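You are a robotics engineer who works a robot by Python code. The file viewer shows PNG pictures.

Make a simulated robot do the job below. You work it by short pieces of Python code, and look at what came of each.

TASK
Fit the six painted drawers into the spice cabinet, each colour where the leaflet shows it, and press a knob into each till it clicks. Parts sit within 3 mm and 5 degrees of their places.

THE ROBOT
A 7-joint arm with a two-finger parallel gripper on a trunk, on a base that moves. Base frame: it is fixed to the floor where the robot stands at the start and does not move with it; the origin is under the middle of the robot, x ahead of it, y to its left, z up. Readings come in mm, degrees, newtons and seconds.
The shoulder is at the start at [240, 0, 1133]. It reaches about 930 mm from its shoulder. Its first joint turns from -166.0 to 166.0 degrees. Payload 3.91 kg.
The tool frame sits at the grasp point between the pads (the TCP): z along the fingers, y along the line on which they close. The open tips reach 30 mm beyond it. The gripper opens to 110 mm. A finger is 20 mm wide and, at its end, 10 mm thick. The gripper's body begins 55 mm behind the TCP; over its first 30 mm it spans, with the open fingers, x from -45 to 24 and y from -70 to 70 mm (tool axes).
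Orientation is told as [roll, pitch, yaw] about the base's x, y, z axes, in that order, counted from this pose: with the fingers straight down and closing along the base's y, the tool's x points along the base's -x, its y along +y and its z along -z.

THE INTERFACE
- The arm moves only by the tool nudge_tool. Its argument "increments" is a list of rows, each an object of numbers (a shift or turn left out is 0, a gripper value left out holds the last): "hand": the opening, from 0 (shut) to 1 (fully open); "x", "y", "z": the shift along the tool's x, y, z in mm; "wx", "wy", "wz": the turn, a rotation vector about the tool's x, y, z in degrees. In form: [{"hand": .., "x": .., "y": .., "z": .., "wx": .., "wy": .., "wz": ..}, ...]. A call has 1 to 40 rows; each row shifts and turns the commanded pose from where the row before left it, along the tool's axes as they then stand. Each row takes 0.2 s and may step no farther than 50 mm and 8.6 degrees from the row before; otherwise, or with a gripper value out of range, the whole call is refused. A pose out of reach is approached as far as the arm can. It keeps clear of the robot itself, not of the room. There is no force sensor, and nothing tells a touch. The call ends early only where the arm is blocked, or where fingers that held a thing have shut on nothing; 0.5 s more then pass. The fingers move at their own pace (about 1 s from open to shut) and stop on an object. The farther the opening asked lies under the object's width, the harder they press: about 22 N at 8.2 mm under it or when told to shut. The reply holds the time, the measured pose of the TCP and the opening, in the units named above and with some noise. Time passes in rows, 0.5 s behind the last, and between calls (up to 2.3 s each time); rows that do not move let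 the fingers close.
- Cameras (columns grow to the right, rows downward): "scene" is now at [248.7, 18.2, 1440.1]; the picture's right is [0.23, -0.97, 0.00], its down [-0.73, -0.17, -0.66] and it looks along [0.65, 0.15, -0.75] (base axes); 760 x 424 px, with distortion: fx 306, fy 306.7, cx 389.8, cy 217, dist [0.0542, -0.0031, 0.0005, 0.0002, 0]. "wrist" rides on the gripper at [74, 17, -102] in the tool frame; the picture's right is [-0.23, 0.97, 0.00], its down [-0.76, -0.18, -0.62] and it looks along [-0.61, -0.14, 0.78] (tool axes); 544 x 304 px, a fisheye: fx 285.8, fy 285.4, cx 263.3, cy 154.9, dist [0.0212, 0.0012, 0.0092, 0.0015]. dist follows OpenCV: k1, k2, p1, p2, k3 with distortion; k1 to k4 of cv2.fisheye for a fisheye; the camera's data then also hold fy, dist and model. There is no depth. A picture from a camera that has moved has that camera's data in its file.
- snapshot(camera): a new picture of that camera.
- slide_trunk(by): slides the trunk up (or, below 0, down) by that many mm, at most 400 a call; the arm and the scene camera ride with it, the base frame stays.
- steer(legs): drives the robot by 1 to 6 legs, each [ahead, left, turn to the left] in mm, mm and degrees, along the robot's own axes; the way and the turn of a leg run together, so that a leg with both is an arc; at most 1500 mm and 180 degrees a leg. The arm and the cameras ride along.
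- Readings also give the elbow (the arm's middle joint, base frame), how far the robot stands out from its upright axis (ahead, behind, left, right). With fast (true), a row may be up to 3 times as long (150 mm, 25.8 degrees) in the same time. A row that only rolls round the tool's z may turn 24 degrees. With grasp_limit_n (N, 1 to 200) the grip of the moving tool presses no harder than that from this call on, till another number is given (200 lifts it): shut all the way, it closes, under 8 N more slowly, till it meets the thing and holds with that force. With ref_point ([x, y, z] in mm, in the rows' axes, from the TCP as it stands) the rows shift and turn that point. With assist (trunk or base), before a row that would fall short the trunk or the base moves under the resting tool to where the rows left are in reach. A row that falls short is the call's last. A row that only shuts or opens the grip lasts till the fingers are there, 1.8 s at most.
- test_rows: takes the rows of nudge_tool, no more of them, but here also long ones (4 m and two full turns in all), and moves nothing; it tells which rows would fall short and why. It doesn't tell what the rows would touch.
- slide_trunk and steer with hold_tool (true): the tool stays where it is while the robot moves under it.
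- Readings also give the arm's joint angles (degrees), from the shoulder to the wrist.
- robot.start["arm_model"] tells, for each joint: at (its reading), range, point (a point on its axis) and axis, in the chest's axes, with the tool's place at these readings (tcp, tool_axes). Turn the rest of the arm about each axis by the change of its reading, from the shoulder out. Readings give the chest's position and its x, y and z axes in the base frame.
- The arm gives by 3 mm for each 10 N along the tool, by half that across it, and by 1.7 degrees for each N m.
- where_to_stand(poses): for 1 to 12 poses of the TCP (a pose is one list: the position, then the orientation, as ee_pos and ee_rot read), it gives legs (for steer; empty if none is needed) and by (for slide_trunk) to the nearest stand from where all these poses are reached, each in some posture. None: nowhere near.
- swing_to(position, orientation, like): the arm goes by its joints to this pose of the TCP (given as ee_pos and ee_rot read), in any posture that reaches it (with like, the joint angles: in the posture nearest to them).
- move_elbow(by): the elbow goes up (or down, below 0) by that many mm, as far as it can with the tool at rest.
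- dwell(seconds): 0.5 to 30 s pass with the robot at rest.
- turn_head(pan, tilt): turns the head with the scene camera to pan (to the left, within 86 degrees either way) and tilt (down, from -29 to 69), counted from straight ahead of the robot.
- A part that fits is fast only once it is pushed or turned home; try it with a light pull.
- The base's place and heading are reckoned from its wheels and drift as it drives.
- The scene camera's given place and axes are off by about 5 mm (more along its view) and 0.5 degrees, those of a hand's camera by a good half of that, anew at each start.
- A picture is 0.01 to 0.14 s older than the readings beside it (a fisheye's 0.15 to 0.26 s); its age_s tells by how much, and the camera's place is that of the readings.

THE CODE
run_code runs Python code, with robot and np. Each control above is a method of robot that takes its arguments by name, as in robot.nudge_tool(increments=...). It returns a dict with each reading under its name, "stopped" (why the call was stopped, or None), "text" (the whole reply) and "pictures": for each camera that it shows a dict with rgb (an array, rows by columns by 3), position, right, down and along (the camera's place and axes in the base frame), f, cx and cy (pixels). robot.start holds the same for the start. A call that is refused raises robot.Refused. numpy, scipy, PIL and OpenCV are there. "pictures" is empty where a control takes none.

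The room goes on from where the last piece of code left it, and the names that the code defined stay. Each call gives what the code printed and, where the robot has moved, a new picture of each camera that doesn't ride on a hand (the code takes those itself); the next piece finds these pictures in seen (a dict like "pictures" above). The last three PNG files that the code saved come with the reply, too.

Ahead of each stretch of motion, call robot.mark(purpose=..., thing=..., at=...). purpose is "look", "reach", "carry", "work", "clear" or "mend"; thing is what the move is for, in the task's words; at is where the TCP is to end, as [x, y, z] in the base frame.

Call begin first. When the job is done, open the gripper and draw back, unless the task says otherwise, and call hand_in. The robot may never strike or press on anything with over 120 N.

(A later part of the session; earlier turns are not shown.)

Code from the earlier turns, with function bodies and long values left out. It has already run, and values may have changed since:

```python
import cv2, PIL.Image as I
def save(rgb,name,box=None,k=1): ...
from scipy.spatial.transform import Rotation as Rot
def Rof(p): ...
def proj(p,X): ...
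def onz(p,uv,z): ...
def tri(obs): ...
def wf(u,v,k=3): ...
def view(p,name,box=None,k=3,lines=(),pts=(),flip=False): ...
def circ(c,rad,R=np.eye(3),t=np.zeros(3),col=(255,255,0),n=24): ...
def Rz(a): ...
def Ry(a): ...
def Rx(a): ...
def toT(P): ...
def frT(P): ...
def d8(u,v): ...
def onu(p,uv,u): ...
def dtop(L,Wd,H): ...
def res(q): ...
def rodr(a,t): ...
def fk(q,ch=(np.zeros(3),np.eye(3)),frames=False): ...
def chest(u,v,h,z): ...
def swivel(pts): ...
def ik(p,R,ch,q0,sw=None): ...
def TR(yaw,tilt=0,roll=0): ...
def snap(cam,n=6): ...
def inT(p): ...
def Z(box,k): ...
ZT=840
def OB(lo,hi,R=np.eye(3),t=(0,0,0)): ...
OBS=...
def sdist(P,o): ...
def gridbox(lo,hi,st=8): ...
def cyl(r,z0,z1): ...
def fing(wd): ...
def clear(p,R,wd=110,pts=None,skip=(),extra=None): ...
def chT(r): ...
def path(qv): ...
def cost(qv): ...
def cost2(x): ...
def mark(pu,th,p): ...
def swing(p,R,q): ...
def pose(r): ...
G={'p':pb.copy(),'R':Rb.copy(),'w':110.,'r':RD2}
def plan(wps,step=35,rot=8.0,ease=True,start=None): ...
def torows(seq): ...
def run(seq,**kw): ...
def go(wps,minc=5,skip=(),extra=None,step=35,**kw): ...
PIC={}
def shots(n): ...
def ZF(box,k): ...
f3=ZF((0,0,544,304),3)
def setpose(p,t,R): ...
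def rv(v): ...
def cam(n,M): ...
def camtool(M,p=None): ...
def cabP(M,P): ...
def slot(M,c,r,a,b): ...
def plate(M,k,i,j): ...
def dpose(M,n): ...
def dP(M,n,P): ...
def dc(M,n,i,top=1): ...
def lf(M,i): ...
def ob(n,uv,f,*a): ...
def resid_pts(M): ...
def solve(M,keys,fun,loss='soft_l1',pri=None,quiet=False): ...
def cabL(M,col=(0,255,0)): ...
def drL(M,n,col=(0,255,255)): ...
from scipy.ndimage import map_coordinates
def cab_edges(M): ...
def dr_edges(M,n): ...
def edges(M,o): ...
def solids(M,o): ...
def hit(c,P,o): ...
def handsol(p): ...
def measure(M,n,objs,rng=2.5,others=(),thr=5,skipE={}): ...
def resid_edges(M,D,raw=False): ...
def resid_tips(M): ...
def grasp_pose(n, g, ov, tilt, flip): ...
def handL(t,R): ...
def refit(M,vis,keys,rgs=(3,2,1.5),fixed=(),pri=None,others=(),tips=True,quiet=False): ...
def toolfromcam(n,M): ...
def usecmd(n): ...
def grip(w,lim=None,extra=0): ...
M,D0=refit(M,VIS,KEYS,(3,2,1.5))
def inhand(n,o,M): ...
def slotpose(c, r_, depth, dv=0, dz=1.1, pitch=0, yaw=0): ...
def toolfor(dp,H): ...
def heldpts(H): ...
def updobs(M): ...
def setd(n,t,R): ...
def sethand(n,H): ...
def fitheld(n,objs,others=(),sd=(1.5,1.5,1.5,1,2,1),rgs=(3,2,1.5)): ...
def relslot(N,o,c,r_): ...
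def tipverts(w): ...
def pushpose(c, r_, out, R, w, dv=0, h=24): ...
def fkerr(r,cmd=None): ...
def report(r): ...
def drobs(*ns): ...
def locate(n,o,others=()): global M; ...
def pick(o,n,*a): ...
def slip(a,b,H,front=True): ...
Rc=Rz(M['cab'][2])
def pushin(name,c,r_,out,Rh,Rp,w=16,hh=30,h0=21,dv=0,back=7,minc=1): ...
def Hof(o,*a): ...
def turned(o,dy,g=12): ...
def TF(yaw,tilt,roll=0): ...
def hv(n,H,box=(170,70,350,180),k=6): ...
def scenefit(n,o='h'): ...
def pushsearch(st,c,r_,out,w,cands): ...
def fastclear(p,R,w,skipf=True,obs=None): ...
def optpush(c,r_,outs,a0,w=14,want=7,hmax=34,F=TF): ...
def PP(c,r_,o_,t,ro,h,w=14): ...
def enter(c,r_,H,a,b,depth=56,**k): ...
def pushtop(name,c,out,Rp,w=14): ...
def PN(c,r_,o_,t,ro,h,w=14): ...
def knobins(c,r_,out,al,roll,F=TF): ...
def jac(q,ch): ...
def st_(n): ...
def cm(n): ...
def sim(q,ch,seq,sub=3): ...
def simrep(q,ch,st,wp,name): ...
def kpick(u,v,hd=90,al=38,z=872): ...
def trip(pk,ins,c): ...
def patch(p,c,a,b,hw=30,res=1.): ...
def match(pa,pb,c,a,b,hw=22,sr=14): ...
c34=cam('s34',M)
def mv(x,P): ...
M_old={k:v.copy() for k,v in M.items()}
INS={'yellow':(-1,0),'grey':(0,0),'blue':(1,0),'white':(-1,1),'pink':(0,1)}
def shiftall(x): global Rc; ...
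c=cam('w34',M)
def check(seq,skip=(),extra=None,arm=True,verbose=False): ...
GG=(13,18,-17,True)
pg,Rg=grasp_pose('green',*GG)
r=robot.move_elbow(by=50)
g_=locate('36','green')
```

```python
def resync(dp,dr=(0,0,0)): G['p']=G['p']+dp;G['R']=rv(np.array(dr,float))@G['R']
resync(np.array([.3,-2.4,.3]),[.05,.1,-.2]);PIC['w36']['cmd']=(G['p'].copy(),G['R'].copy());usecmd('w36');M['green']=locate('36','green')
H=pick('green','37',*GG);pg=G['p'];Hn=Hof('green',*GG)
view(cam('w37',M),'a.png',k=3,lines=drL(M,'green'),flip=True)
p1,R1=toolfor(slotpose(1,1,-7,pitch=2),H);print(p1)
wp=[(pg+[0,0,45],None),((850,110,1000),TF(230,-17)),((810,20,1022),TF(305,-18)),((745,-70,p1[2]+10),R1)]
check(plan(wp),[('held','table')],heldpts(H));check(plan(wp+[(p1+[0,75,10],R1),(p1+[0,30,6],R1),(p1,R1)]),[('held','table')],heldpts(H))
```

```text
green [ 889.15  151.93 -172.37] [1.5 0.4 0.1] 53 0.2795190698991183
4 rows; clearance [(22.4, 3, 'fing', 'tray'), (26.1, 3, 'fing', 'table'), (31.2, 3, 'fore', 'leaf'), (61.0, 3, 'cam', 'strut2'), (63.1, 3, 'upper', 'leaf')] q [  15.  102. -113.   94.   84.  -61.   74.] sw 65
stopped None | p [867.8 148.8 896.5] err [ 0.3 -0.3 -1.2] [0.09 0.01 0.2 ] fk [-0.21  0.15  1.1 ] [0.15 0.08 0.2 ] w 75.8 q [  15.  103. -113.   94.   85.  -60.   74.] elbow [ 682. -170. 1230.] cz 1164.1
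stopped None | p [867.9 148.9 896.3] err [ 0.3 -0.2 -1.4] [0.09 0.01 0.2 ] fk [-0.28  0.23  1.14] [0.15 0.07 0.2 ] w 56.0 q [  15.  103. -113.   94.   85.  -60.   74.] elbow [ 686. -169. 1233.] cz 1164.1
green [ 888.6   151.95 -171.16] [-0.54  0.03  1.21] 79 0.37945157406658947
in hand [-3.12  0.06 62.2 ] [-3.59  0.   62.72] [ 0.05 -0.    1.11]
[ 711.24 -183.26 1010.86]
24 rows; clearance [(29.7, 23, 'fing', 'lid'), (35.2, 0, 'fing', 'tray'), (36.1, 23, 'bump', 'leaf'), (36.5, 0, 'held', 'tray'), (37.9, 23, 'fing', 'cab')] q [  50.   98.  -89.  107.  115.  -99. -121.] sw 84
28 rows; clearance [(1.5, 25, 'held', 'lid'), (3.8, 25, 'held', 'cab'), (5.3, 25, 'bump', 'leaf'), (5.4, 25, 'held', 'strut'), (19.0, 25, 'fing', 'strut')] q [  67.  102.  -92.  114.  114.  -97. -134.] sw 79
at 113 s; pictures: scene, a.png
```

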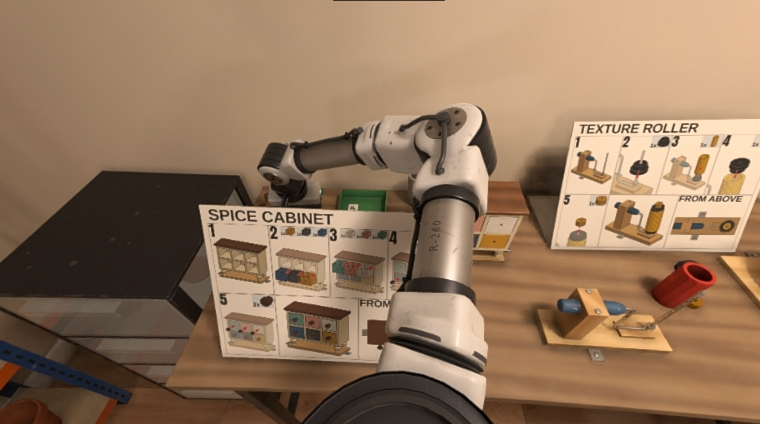

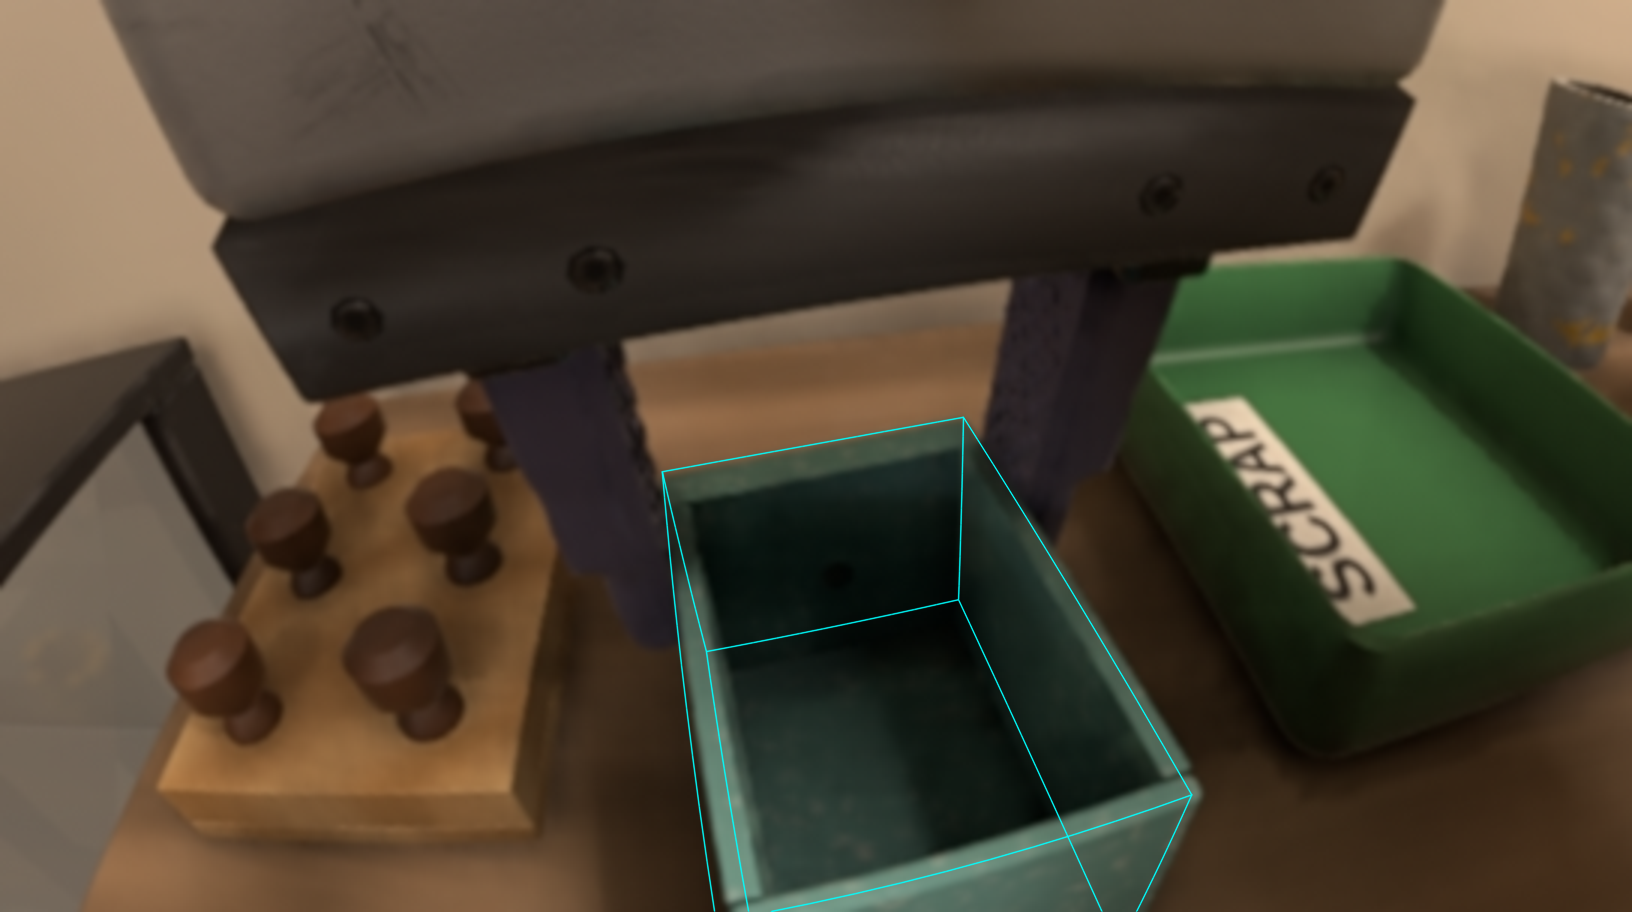

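```python
mark('carry','green drawer',toolfor(slotpose(1,1,40),H)[0])
go([(pg+[0,0,50],None),((850,80,1040),TF(222,-17)),((810,-90,1105),TF(265,-17)),((745,-245,1105),TF(300,-17)),((700,-285,1090),TF(318,-17))],minc=12,skip=[('held','table')],extra=heldpts(H));shots('38');usecmd('w38');sethand('h',H)
view(cam('w38',M),'a.png',k=3,lines=drL(M,'h')+cabL(M),flip=True);
```

```text
20 rows; clearance [(21.3, 19, 'held', 'lid'), (22.5, 18, 'held', 'cab'), (34.6, 0, 'fing', 'tray'), (36.5, 0, 'held', 'tray'), (41.0, 15, 'fing', 'leaf')] q [  83.  100.  -79.  108.  119. -103. -108.] sw 88
stopped None | p [ 700.5 -283.7 1089.3] err [ 0.5  1.3 -0.7] [-0.28  0.12  0.09] fk [-0.1   1.05  1.85] [-0.28  0.04  0.05] w 56.0 q [  83.  102.  -80.  108.  120. -102. -109.] elbow [ 411. -454. 1242.] cz 1164.7
at 118 s; pictures: scene, a.png
```

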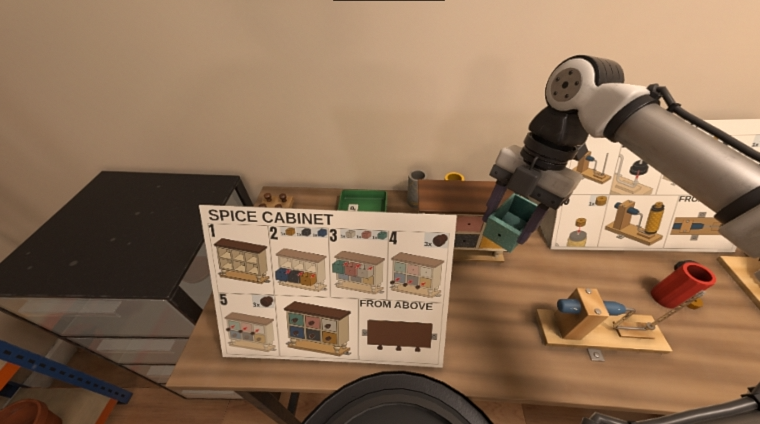

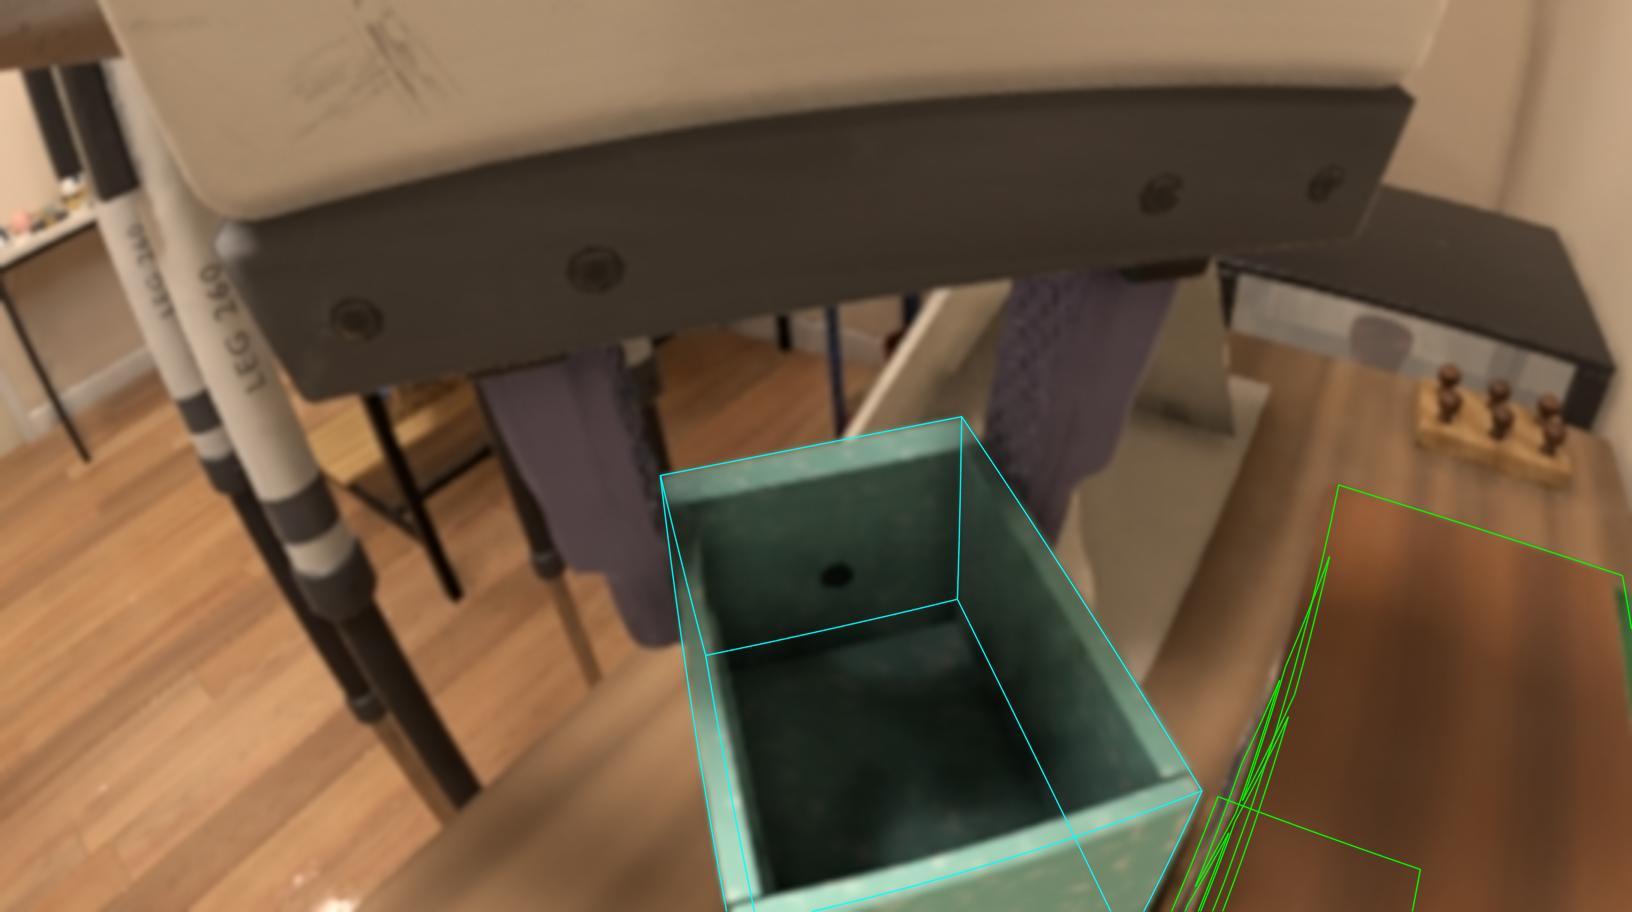

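```python
resync(np.array([0,.6,.7]),[-.1,0,.1])
pm,Rm=toolfor(slotpose(0,1,-8,pitch=2),H)
go([((692,-285,1050),TF(345,-18)),(pm+[-6,-18,6],Rm),(pm,Rm,None,12)],minc=5,extra=heldpts(H));shots('39');usecmd('w39');sethand('h',H)
view(cam('w39',M),'a.png',k=2.5,lines=drL(M,'h')+cabL(M)[24:28],flip=True);view(cam('s39',M),'b.png',(410,150,550,280),8,drL(M,'h')+cabL(M));
```

```text
8 rows; clearance [(6.2, 7, 'held', 'cab'), (9.8, 5, 'held', 'lid'), (27.5, 5, 'body', 'leaf'), (37.5, 7, 'bump', 'leaf'), (45.9, 7, 'fing', 'leaf')] q [  73.  105.  -94.  110.  113.  -96. -144.] sw 75
stopped None | p [ 713.6 -249.  1010. ] err [ 1.6 -0.  -0.9] [ 0.09 -0.4   0.15] fk [1.29 0.05 1.52] [ 0.09 -0.37  0.15] w 56.0 q [  73.  101.  -91.  110.  111. -100. -143.] elbow [ 470. -437. 1227.] cz 1164.5
at 120 s; pictures: scene, a.png, b.png
```

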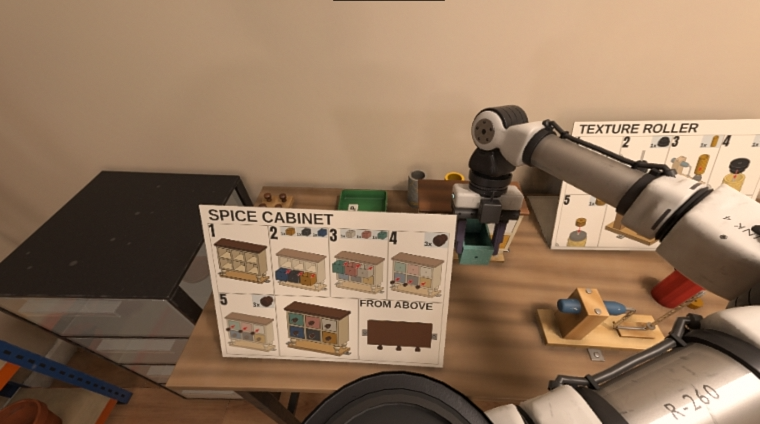

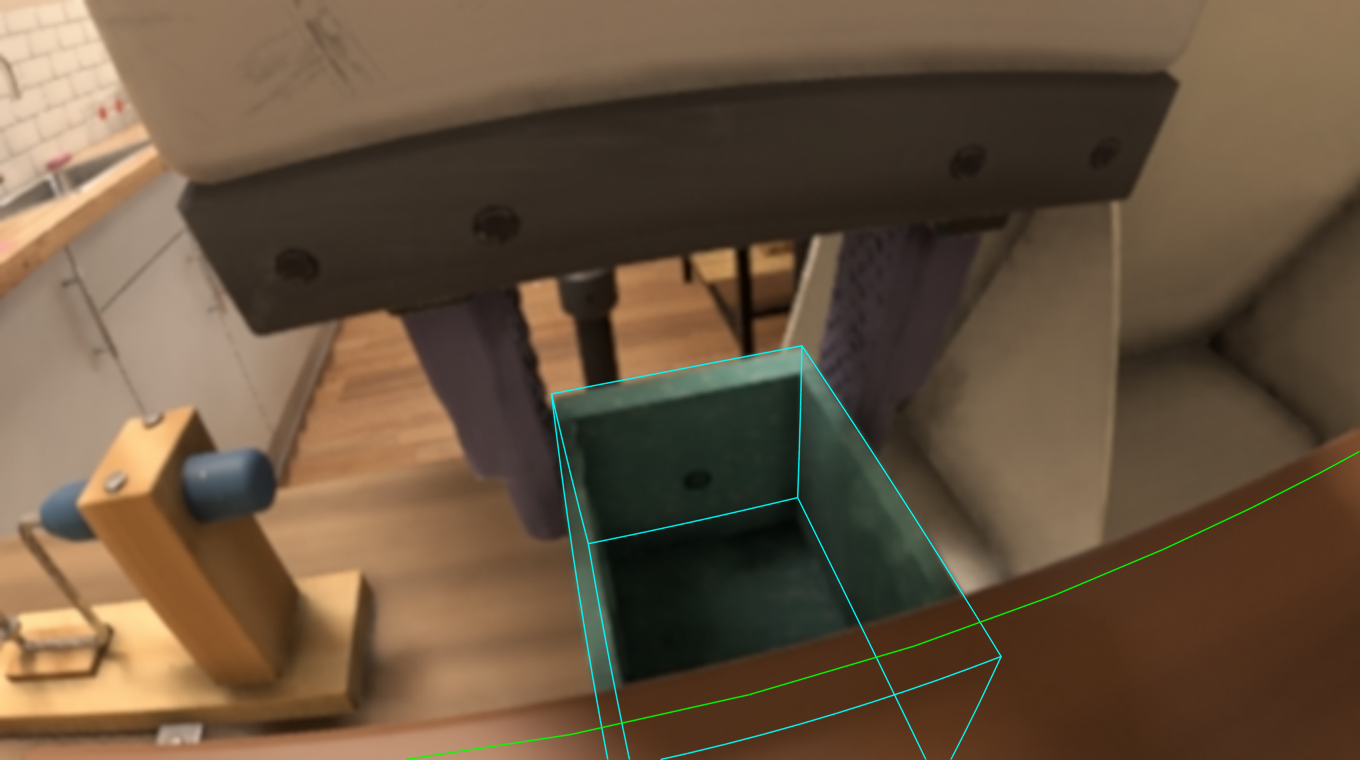

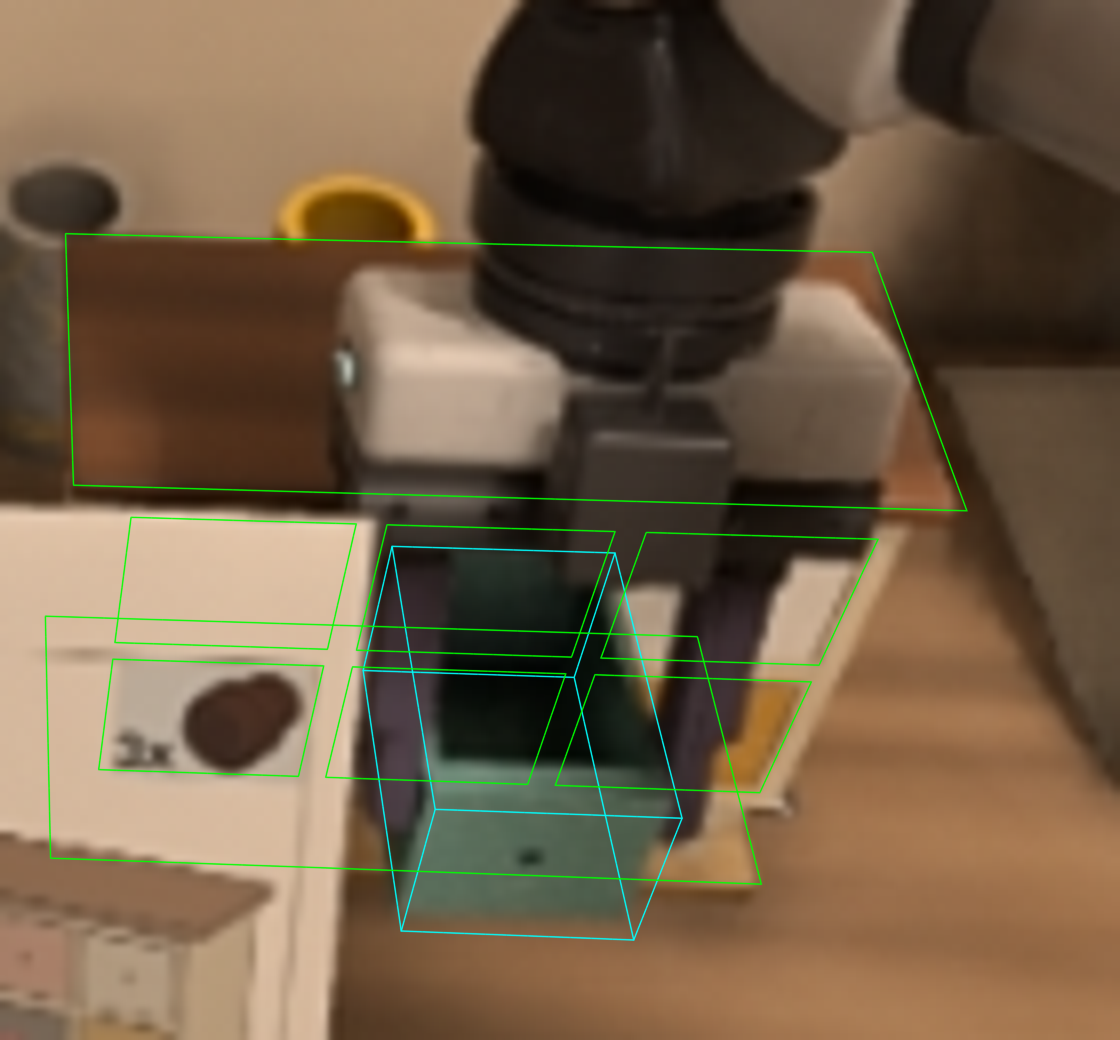

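```python
for n in('34','35','36','37','38','39'):
    p=PIC['s'+n];t,R=chT(p['r']);print(n,p['position'],R.T@(p['position']-t),p['along'].round(4).tolist(),p['r']['robot x, y, heading'],t,p['r']['chest axes'][0],p['r']['chest axes'][2])
p=PIC['s31'];t,R=chT(p['r']);print(R.T@(p['position']-t),p['along'].round(4).tolist())
t,R=PIC['w38']['cmd'];setd('h38',t+R@H[0],R@H[1])
a=view(cam('s38',M),None,(410,165,560,275),7,drL(M,'h38')+cabL(M));b=view(cam('s37',M),None,(410,165,560,275),7,cabL(M));save(np.vstack([a,b]),'a.png')
```

```text
34 [ 344.11 -103.83 1470.1 ] [112.14   5.93 307.22] [0.6688, 0.038, -0.7425] [103.6, -94.4, 7.4] [ 231.93 -110.41 1162.9 ] [0.9918, 0.1278, -0.0002] [0.0001, 0.0006, 1.0]
35 [ 343.87 -104.91 1469.9 ] [111.35   4.4  305.61] [0.6689, 0.0384, -0.7424] [103.7, -94.9, 7.4] [ 232.51 -109.78 1164.3 ] [0.9918, 0.1278, -0.0001] [0.0001, 0.0, 1.0]
36 [ 343.67 -104.88 1470.2 ] [111.41   4.4  305.59] [0.6691, 0.0385, -0.7422] [103.7, -94.9, 7.4] [ 232.32 -109.76 1164.6 ] [0.9918, 0.1278, 0.0001] [-0.0001, 0.0, 1.0]
37 [ 343.87 -104.91 1469.7 ] [111.48   4.39 305.6 ] [0.6689, 0.0385, -0.7423] [103.7, -94.9, 7.4] [ 232.41 -109.77 1164.1 ] [0.9918, 0.1278, 0.0] [0.0, 0.0, 1.0]
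38 [ 344.08 -104.83 1470.3 ] [111.41   4.36 305.62] [0.6688, 0.0384, -0.7424] [103.7, -94.9, 7.4] [ 232.63 -109.69 1164.7 ] [0.9918, 0.1278, -0.0002] [0.0002, 0.0001, 1.0]
39 [ 343.87 -104.91 1470.1 ] [111.35   4.4  305.61] [0.6689, 0.0384, -0.7424] [103.7, -94.9, 7.4] [ 232.51 -109.78 1164.5 ] [0.9918, 0.1278, -0.0001] [0.0001, 0.0, 1.0]
[110.52   3.77 307.44] [0.6694, 0.0377, -0.742]
at 120 s; pictures: a.png
```

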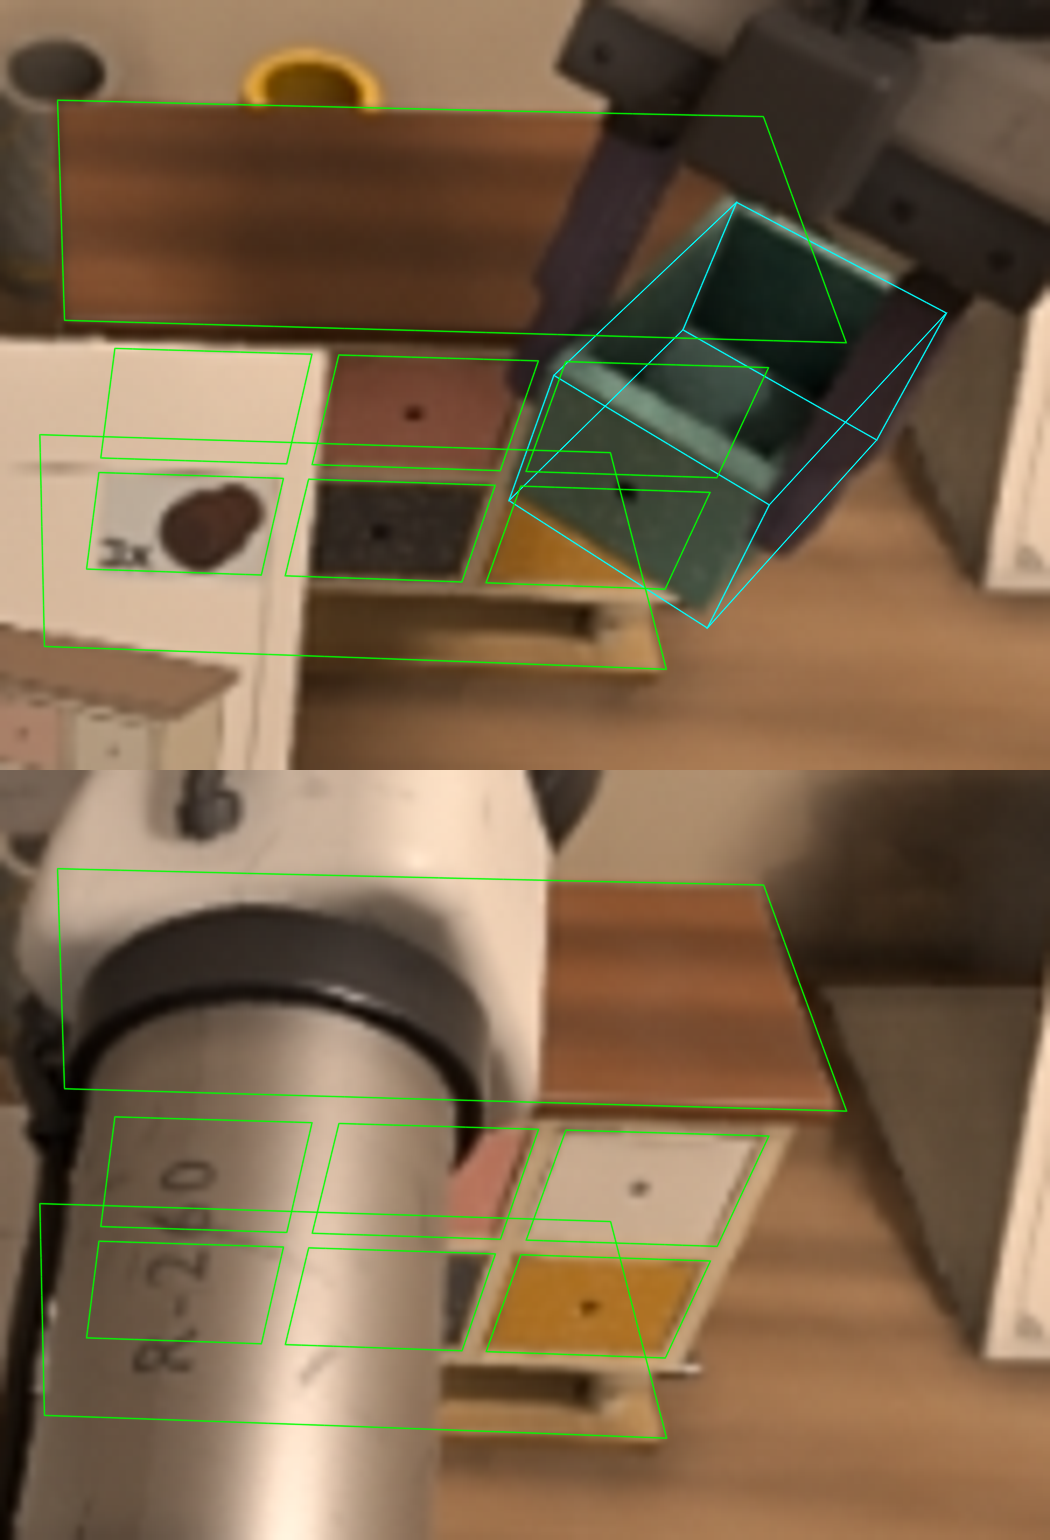

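```python
_dpose,_edges,_solids=dpose,edges,solids
def dpose(M,n):
    if n[:2]=='H:':
        _,pn,key=n.split(':');t,R=toolfromcam('w'+pn,M);m=M[key];return t+R@m[:3],R@HR[key]@rv(m[3:])
    return _dpose(M,n)
def edges(M,o): return _edges({**M,'cab':M['cabA']},'cab') if o=='cabA' else _edges(M,o)
def solids(M,o): return _solids({**M,'cab':M['cabA']},'cab') if o=='cabA' else _solids(M,o)
M['cabA']=M_old['cab'].copy();HR={};pri={}
for key,t,a in[('Hy',[-11.6,-.15,56.4],(11,22,0,True)),('Hb',[-8.2,-.3,63.5],(12,16,-8,True)),('Hw',[15.2,0,55.8],(11,20,12,False)),('Hp',[15.8,-.1,62],(18,18,-5,False)),('Hg',H[0],GG)]:
    M[key]=np.r_[t,0,0,1. if key=='Hg' else 0];HR[key]=Hof('green',*a)[1];pri[key]=(M[key].copy(),np.array([1,.5,1,.4,.7,.7]))
M['yA']=np.array([666.74,-246.49,-60.15]);M['pA']=np.array([716.45,-437.5,7.55]);M['bA']=np.array([568.32,-318.71,102.91]);M['gA']=np.array([786,-594.8,-180.6]);M['wA']=np.array([614,-734,98.7])
V2={'s1':['cabA','yA','pA','bA','gA','wA'],'w2':['cabA','yA','pA','gA'],'w3':['cabA','yA','pA'],'w4':['cabA','yA','bA'],'w11':['gA','pA'],'w22':['wA'],'w16':['bA'],'w27':['pA'],
'w6':['H:6:Hy','pA'],'s6':['H:6:Hy','cabA'],'w24':['H:24:Hw','cabA','pA'],'s24':['H:24:Hw'],'w29':['H:29:Hp','cabA'],'s29':['H:29:Hp'],
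's37':['cab'],'s38':['cab','H:38:Hg'],'w38':['cab','H:38:Hg'],'w37':['H:37:Hg'],'s39':['cab','H:39:Hg'],'w39':['cab','H:39:Hg']}
K2=['zt','cab','cabA','cz','top','base','cw','cs','tip','yA','pA','bA','gA','wA','Hy','Hw','Hp','Hg']+['e'+n for n in V2 if n[0]=='w']
for n in('37','38','39'): pri['ew'+n]=(np.zeros(6),np.array([1.5,1.5,1.5,.25,.25,.25]))
M['ew39']=np.r_[Rof(PIC['w39']).T@[1.8,.5,1.5],0,0,0];M['ew38']=np.r_[Rof(PIC['w38']).T@[.5,1.5,2],0,0,0]
import time;t0=time.time()
def ontable(N): t,S=dpose(N,'H:37:Hg');return np.r_[(t[2]-N['zt'][0])/.2,S[2,:2]/.003]
N=M
for rg in(5,3):
    D=sum((measure(N,n,o,rg*.6 if n[0]=='w' else rg*.5) for n,o in V2.items()),[])
    N=solve(N,K2,lambda X:np.r_[resid_edges(X,D),resid_tips(X),ontable(X)],'c',pri,quiet=rg==5);print(time.time()-t0)
relslot(N,'H:39:Hg',0,1)
for n in V2:
    if n[0]=='w': t,R=toolfromcam(n,N);p=PIC[n];print(n,t-p['cmd'][0],Rot.from_matrix(R@p['cmd'][1].T).as_rotvec(degrees=True),*fkerr(p['r'],p['cmd']))
```

```text
15.68246054649353
rms 0.98 3354
  zt [838.82] +- [0.37]
  cab [ 779.88 -246.6     1.39] +- [0.3  0.29 0.12]
  cabA [ 781.13 -243.25    1.18] +- [0.25 0.21 0.07]
  cz [52.54] +- [0.11]
  top [ -2.74  94.42 110.6  175.25] +- [0.21 0.33 0.13 0.21]
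  base [ -1.97  94.56 106.26   9.71] +- [0.17 0.98 0.11 0.3 ]
  cw [-0.53 -1.64 -4.76  0.16 -0.27  0.13] +- [0.19 0.24 0.29 0.05 0.06 0.05]
  cs [-1.09  3.08  1.68  0.12 -0.11 -0.25] +- [0.73 0.68 0.41 0.05 0.06 0.05]
  tip [ 9.67 30.05] +- [0.11 0.33]
  yA [ 666.56 -246.69  -60.41] +- [0.24 0.2  0.08]
  pA [ 715.49 -438.12    7.33] +- [0.21 0.19 0.08]
  bA [ 567.66 -318.47  102.64] +- [0.22 0.23 0.1 ]
  gA [ 785.42 -594.99 -180.92] +- [0.29 0.23 0.09]
  wA [ 612.87 -734.09   98.45] +- [0.4  0.28 0.12]
  Hy [-11.39   0.01  56.65   0.04  -0.51  -0.4 ] +- [0.19 0.23 0.37 0.2  0.23 0.12]
  Hw [15.41  0.05 55.91 -0.04  0.36 -0.19] +- [0.17 0.15 0.37 0.21 0.13 0.23]
  Hp [15.95  0.04 62.08 -0.14  0.14 -0.14] +- [0.17 0.17 0.37 0.18 0.1  0.13]
  Hg [-2.25  0.35 60.74  0.08  0.4   0.97] +- [0.15 0.16 0.33 0.1  0.06 0.08]
  ew2 [ 0.23 -0.94  0.14  0.07 -0.01  0.01] +- [0.3  0.31 0.24 0.06 0.05 0.04]
  ew3 [ 0.39 -0.76  0.18  0.15 -0.11 -0.  ] +- [0.26 0.27 0.21 0.06 0.05 0.05]
  ew4 [-0.05  0.14 -0.41 -0.06  0.03  0.08] +- [0.29 0.23 0.21 0.06 0.05 0.05]
  ew11 [-0.74 -0.69 -0.23 -0.1  -0.   -0.05] +- [0.31 0.29 0.27 0.07 0.06 0.05]
  ew22 [ 0.02  0.63 -0.26 -0.12 -0.01 -0.  ] +- [0.39 0.29 0.26 0.07 0.09 0.1 ]
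  ew16 [ 0.22 -0.27 -0.23  0.06  0.02 -0.04] +- [0.33 0.32 0.28 0.1  0.09 0.09]
  ew27 [-0.3  -0.01 -1.25  0.14 -0.14  0.11] +- [0.32 0.28 0.25 0.08 0.09 0.08]
  ew6 [ 0.21 -0.34 -0.5   0.05 -0.13  0.06] +- [0.32 0.35 0.29 0.09 0.08 0.09]
  ew24 [-0.18  0.04  0.27  0.22  0.08  0.04] +- [0.31 0.28 0.22 0.06 0.06 0.05]
  ew29 [-0.68 -0.12  0.12  0.07 -0.07 -0.18] +- [0.37 0.32 0.45 0.09 0.07 0.09]
  ew38 [-1.83 -0.61  0.88 -0.33  0.17  0.18] +- [0.52 0.8  0.31 0.16 0.12 0.12]
  ew37 [-0.04 -0.45  0.32  0.26 -0.03 -0.02] +- [1.5  0.93 1.26 0.16 0.22 0.19]
  ew39 [ 1.49  0.5  -0.86 -0.07  0.15  0.04] +- [0.67 1.44 0.34 0.22 0.21 0.25]
26.10416316986084
H:39:Hg back [-4.44 -2.47  2.59] front [-89.37  -2.77   6.01] rpy [-0.02  2.3   0.2 ]
w2 [-0.62 -0.05 -0.68] [-0.02 -0.04  0.03] [ 0.17  0.4  -1.08] [-0.13 -0.1   0.15]
w3 [-0.54 -0.09 -0.93] [-0.21  0.24 -0.17] [0.88 0.39 0.  ] [-0.16  0.29 -0.15]
w4 [-0.05  0.2   0.27] [ 0.08  0.11 -0.11] [0.36 0.41 0.21] [ 0.01  0.04 -0.15]
w11 [ 0.89  0.68 -0.03] [ 0.11 -0.01  0.15] [0.99 0.09 0.64] [ 0.09 -0.22  0.3 ]
w22 [0.1  0.57 0.74] [ 0.08 -0.07  0.07] [ 0.28  1.3  -0.44] [-0.04 -0.19  0.13]
w16 [ 0.47  0.38 -0.39] [ 0.09 -0.08  0.15] [-0.69 -0.75  0.54] [ 0.04 -0.04  0.22]
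w27 [-1.05 -0.76  0.99] [0.02 0.05 0.  ] [-0.94 -0.38  1.36] [ 0.23 -0.2   0.36]
w6 [ 0.56  0.02 -0.01] [-0.01 -0.14 -0.17] [1.18 0.75 0.14] [ 0.01 -0.32 -0.02]
w24 [-0.14  0.06 -0.68] [ 0.18 -0.03  0.07] [ 0.49 -0.23 -0.87] [ 0.09 -0.37  0.04]
w29 [-0.15 -0.61 -0.35] [-0.16  0.13  0.25] [ 0.47  0.64 -0.63] [-0.11 -0.06  0.3 ]
w38 [ 0.79  1.83 -0.65] [-0.01  0.45  0.06] [-0.1   1.05  1.85] [-0.28  0.04  0.05]
w37 [-0.28 -0.06 -1.39] [0.03 0.27 0.1 ] [-0.28  0.23  1.14] [0.15 0.07 0.2 ]
w39 [ 0.37 -1.8   0.95] [-0.05 -0.1   0.17] [1.29 0.05 1.52] [ 0.09 -0.37  0.15]
at 120 s; pictures: none, as the robot has not moved
```

```python
def blob(p,uv,rad=3,sign=-1):
    g=p['rgb'].mean(2).astype('f');uv=np.array(uv,float);s1_=max(rad/3.5,.7);b=sign*(cv2.GaussianBlur(g,(0,0),s1_)-cv2.GaussianBlur(g,(0,0),s1_*2.2))
    gr=np.arange(-rad,rad+.01,.05);X,Y=np.meshgrid(gr+uv[0],gr+uv[1]);v=map_coordinates(b,[Y,X],order=3);k=np.unravel_index(v.argmax(),v.shape);return np.array([X[k],Y[k]])
def tile(p,uv,h=12,k=10,pts=()):
    u,v=np.round(uv).astype(int);im=np.array(I.fromarray(p['rgb']).crop((u-h,v-h,u+h,v+h)).resize((2*h*k,2*h*k),I.BICUBIC))
    for q,col in zip([uv]+list(pts),[(0,255,0),(255,0,0),(0,255,255)]): cv2.drawMarker(im,tuple(int(round(x)) for x in ((np.array(q)-[u-h,v-h]+.5)*k-.5)),col,cv2.MARKER_CROSS,10,1)
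    return im
def A2B(P,X): return (np.array(P)-[*X['cabA'][:2],0])@Rz(X['cab'][2]-X['cabA'][2]).T+[*X['cab'][:2],0]
LM=np.array([[645.9,-438.5,963.5],[606.5,-438.4,964.5]]);T=[]
for n in('w24','w6','w7','w18','w39'):
    P=A2B(LM,N) if n=='w39' else LM;T.append(np.vstack([tile(PIC[n],uv) for uv in proj(cam(n,N),P)]))
save(np.hstack(T),'a.png')
view(cam('s39',N),'b.png',(410,170,550,280),8,drL(N,'H:39:Hg')+cabL(N),[dP(N,'H:39:Hg',[0,0,24])])
for n,o in(('s39','H:39:Hg'),('s38','H:38:Hg'),('s6','H:6:Hy'),('s24','H:24:Hw'),('s29','H:29:Hp')):
    uv=proj(cam(n,N),dP(N,o,[0,0,24]))[0];print(n,blob(PIC[n],uv,2.5)-uv)
for n,cr in(('s38',(0,1)),('s38',(0,0)),('s37',(-1,1)),('s37',(-1,0))):
    uv=proj(cam(n,N),slot(N,*cr,0,0)+[0,0,24])[0];print(n,cr,blob(PIC[n],uv,2.5)-uv)
```

```text
s39 [-1.8  -0.25]
s38 [ 0.1  -0.05]
s6 [-0.3 -0.1]
s24 [-0.3  0. ]
s29 [-0.05 -0.15]
s38 (0, 1) [-0.5  -0.45]
s38 (0, 0) [-0.4 -0.3]
s37 (-1, 1) [ 0.15 -0.7 ]
s37 (-1, 0) [-0.15 -0.5 ]
at 120 s; pictures: a.png, b.png
```

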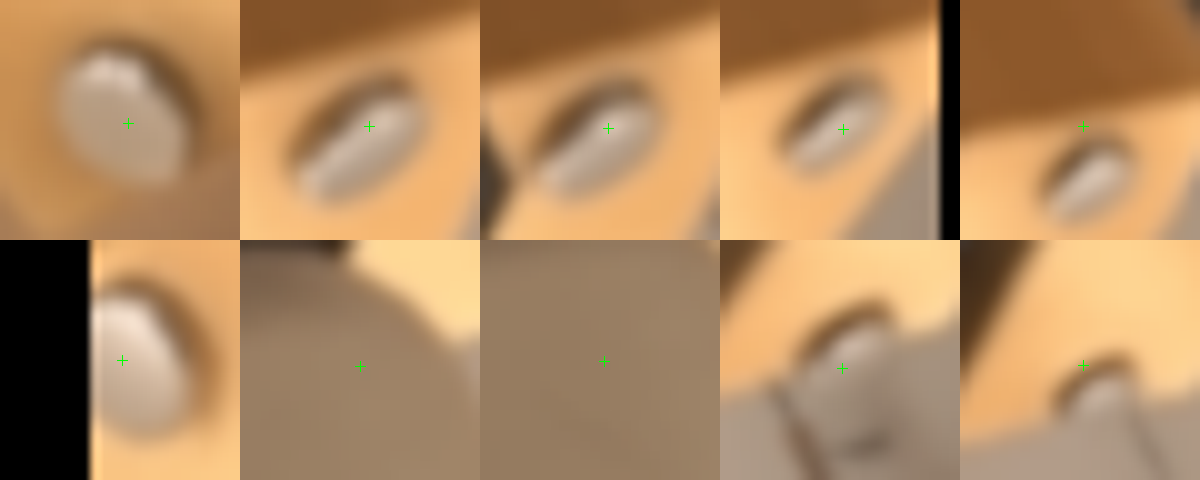

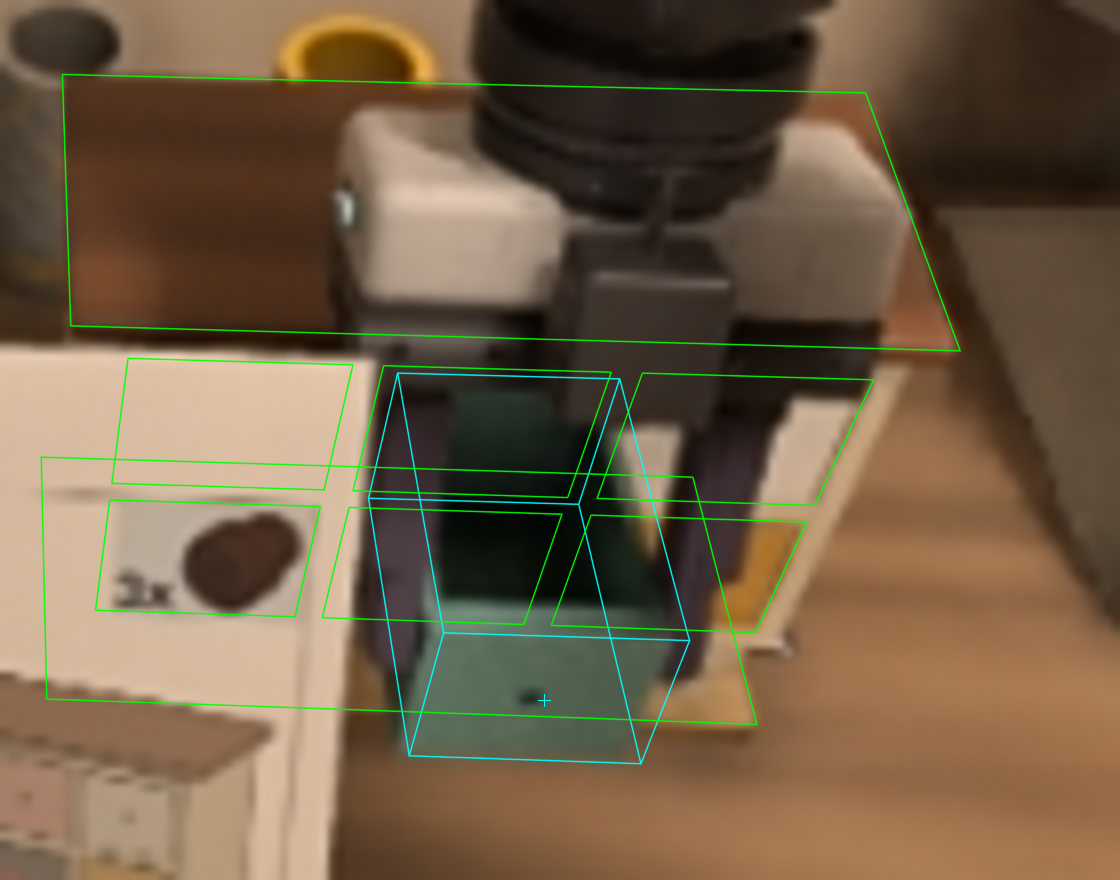

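```python
offs=np.array([chT(p['r'])[1].T@(p['position']-chT(p['r'])[0]) for n,p in PIC.items() if n[0]=='s' and 'r' in p]);COFF=offs.mean(0);print(COFF,offs.std(0))
PTS=[]
for n,o in(('s39','H:39:Hg'),('s38','H:38:Hg'),('s6','H:6:Hy'),('s24','H:24:Hw'),('s29','H:29:Hp')):
    PTS.append((n,blob(PIC[n],proj(cam(n,N),dP(N,o,[0,0,24]))[0],2.5),(lambda o:lambda X:dP(X,o,[0,0,X['hole'][0]]))(o),.15))
for n,cr in(('s38',(0,1)),('s38',(0,0)),('s37',(-1,1)),('s37',(-1,0))):
    PTS.append((n,blob(PIC[n],proj(cam(n,N),slot(N,*cr,0,0)+[0,0,24])[0],2.5),(lambda cr:lambda X:slot(X,*cr,0,0)+[0,0,X['hole'][0]])(cr),.4))
N['lm']=LM.ravel().copy()
for k,(n,pp) in enumerate([('w24',[(125,112),(130,366)]),('w6',[(362,146)]),('w7',[(600,144)]),('w18',[(840,132),(851,356)]),('w39',[(1093,186),(1103,403)])]):
    P=A2B(LM,N) if n=='w39' else LM;c0=np.round(proj(cam(n,N),P))
    for j,q in enumerate(pp):
        uv=c0[j]-12+(np.array(q)-[240*k,240*j]+.5)/10-.5
        PTS.append((n,uv,(lambda j,n:lambda X:A2B(X['lm'][3*j:3*j+3],X) if n=='w39' else X['lm'][3*j:3*j+3])(j,n),.3 if j==0 else .5))
def rp(X): return np.concatenate([np.tile((proj(cam(n,X),f(X))[0]-uv)/sd/4,16) for n,uv,f,sd in PTS])
N=solve(N,['ew39','lm'],rp,pri=pri,quiet=True)
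for rg in(4,3):
    D=sum((measure(N,n,o,rg*.6 if n[0]=='w' else rg*.35) for n,o in V2.items()),[])
    N=solve(N,K2+['lm','hole'],lambda X:np.r_[resid_edges(X,D),resid_tips(X),ontable(X),rp(X)],'c',pri,quiet=rg==4)
relslot(N,'H:39:Hg',0,1);print([(n,(proj(cam(n,N),f(N))[0]-uv).round(1).tolist()) for n,uv,f,sd in PTS])
def fk2(r,sp): R=chT(r)[1];return fk(np.array(r['joint angles']),(sp['position']-R@COFF,R))
for n in V2:
    if n[0]=='w': t,R=toolfromcam(n,N);p=PIC[n];print(n,t-p['cmd'][0],Rot.from_matrix(R@p['cmd'][1].T).as_rotvec(degrees=True),fk2(p['r'],PIC['s'+n[1:]])[0]-p['cmd'][0],fkerr(p['r'],p['cmd'])[1])
view(cam('w39',N),'a.png',k=2.5,lines=drL(N,'H:39:Hg')+cabL(N)[24:28],flip=True);
```

```text
[111.08   4.23 307.07] [0.61 0.53 0.73]
rms 0.86 3904
  zt [838.61] +- [0.35]
  cab [ 779.91 -246.41    1.29] +- [0.29 0.26 0.11]
  cabA [ 781.35 -243.45    1.12] +- [0.22 0.19 0.06]
  cz [52.59] +- [0.1]
  top [ -3.1   93.97 110.62 175.59] +- [0.19 0.31 0.12 0.18]
  base [ -2.08  94.4  106.22   9.97] +- [0.17 0.98 0.11 0.29]
  cw [-0.53 -1.69 -4.54  0.15 -0.31  0.18] +- [0.19 0.24 0.27 0.04 0.05 0.05]
  cs [-0.59  3.08  2.02  0.12 -0.13 -0.21] +- [0.7  0.66 0.38 0.05 0.06 0.04]
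  tip [ 9.64 30.06] +- [0.11 0.33]
  yA [ 666.81 -246.77  -60.45] +- [0.21 0.18 0.08]
  pA [ 715.58 -438.22    7.27] +- [0.19 0.18 0.08]
  bA [ 567.85 -318.53  102.58] +- [0.2  0.22 0.09]
  gA [ 785.35 -595.16 -180.98] +- [0.29 0.21 0.09]
  wA [ 612.83 -734.06   98.41] +- [0.39 0.27 0.12]
  Hy [-11.5   -0.18  56.78   0.09  -0.43  -0.49] +- [0.18 0.21 0.37 0.2  0.23 0.11]
  Hw [15.33 -0.03 56.05 -0.07  0.32 -0.29] +- [0.16 0.14 0.37 0.21 0.13 0.23]
  Hp [15.85 -0.05 62.3  -0.15  0.14 -0.23] +- [0.16 0.16 0.37 0.18 0.1  0.12]
  Hg [-2.28  0.17 60.88  0.07  0.38  0.85] +- [0.14 0.15 0.32 0.1  0.06 0.08]
  ew2 [ 0.18 -0.98  0.15  0.07 -0.01 -0.01] +- [0.29 0.31 0.23 0.06 0.05 0.04]
  ew3 [ 0.26 -0.84  0.18  0.14 -0.1  -0.02] +- [0.26 0.26 0.2  0.06 0.05 0.04]
  ew4 [-0.2  -0.11 -0.6  -0.06  0.05  0.04] +- [0.27 0.21 0.17 0.06 0.05 0.05]
  ew11 [-0.52 -0.76 -0.31 -0.09  0.01 -0.06] +- [0.29 0.28 0.26 0.06 0.06 0.05]
  ew22 [ 0.08  0.58 -0.35 -0.11  0.01 -0.01] +- [0.39 0.28 0.24 0.07 0.09 0.1 ]
  ew16 [ 0.37 -0.33 -0.38  0.06  0.08 -0.06] +- [0.31 0.31 0.28 0.1  0.09 0.09]
  ew27 [-0.31  0.   -1.25  0.14 -0.14  0.1 ] +- [0.32 0.28 0.24 0.08 0.09 0.08]
  ew6 [ 0.3  -0.49 -0.62  0.12 -0.13  0.08] +- [0.3  0.33 0.25 0.09 0.08 0.08]
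  ew24 [-0.11  0.07  0.34  0.22  0.07  0.02] +- [0.3  0.26 0.21 0.06 0.06 0.04]
  ew29 [-0.76  0.05  0.11  0.07 -0.05 -0.17] +- [0.36 0.31 0.45 0.09 0.07 0.09]
  ew38 [-0.65  0.25  0.85 -0.17 -0.05  0.14] +- [0.47 0.76 0.28 0.15 0.11 0.1 ]
  ew37 [-0.04 -0.53  0.37  0.25 -0.03 -0.02] +- [1.5  0.93 1.25 0.16 0.22 0.19]
  ew39 [-1.78 -2.79 -0.79 -0.04  0.3  -0.17] +- [0.55 0.48 0.31 0.16 0.14 0.08]
  lm [ 645.09 -437.74  963.75  607.2  -438.68  963.95] +- [0.24 0.27 0.37 0.35 0.5  0.49]
  hole [24.39] +- [0.21]
H:39:Hg back [-2.15 -0.06 -0.37] front [-87.08  -0.69   2.96] rpy [0.05 2.24 0.42]
[('s39', [0.0, -0.0]), ('s38', [-0.0, -0.1]), ('s6', [0.2, -0.0]), ('s24', [0.2, -0.1]), ('s29', [-0.0, 0.0]), ('s38', [0.4, 0.3]), ('s38', [0.3, 0.2]), ('s37', [-0.2, 0.6]), ('s37', [0.1, 0.4]), ('w24', [-0.1, 0.1]), ('w24', [-0.1, 0.1]), ('w6', [-0.1, -0.3]), ('w7', [0.1, -0.3]), ('w18', [-0.3, 0.6]), ('w18', [-0.2, 0.0]), ('w39', [0.1, 0.1]), ('w39', [-0.1, -0.1])]
w2 [-0.63 -0.09 -0.72] [-0.03 -0.04  0.04] [ 0.14 -0.24 -0.06] [-0.13 -0.1   0.15]
w3 [-0.53 -0.2  -0.97] [-0.21  0.23 -0.16] [ 0.12  0.15 -0.08] [-0.16  0.29 -0.15]
w4 [ 0.14 -0.06  0.28] [ 0.09  0.1  -0.07] [-0.43  0.17  0.14] [ 0.01  0.04 -0.15]
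w11 [ 0.96  0.42 -0.04] [ 0.11 -0.02  0.16] [0.97 0.36 0.46] [ 0.09 -0.22  0.3 ]
w22 [-0.01  0.45  0.73] [ 0.06 -0.07  0.09] [ 0.05  0.79 -0.01] [-0.04 -0.19  0.13]
w16 [ 0.74  0.57 -0.32] [ 0.09 -0.1   0.21] [ 0.56  0.07 -0.03] [ 0.04 -0.04  0.22]
w27 [-1.05 -0.77  1.  ] [0.01 0.05 0.01] [-0.28 -0.5   1.48] [ 0.23 -0.2   0.36]
w6 [ 0.85 -0.13 -0.1 ] [-0.03 -0.2  -0.18] [0.52 0.5  0.05] [ 0.01 -0.32 -0.02]
w24 [-0.06  0.1  -0.7 ] [ 0.16 -0.02  0.08] [ 0.39  0.23 -0.24] [ 0.09 -0.37  0.04]
w29 [-0.01 -0.68 -0.24] [-0.14  0.12  0.25] [-0.17 -0.53  0.21] [-0.11 -0.06  0.3 ]
w38 [ 0.12  1.64 -0.19] [-0.06  0.22 -0.08] [0.23 1.19 0.4 ] [-0.28  0.04  0.05]
w37 [-0.27 -0.06 -1.47] [0.03 0.26 0.1 ] [ 0.12  0.4  -0.34] [0.15 0.07 0.2 ]
w39 [ 2.68  0.49 -2.11] [ 0.04 -0.13  0.42] [1.56 0.23 0.05] [ 0.09 -0.37  0.15]
at 120 s; pictures: a.png
```

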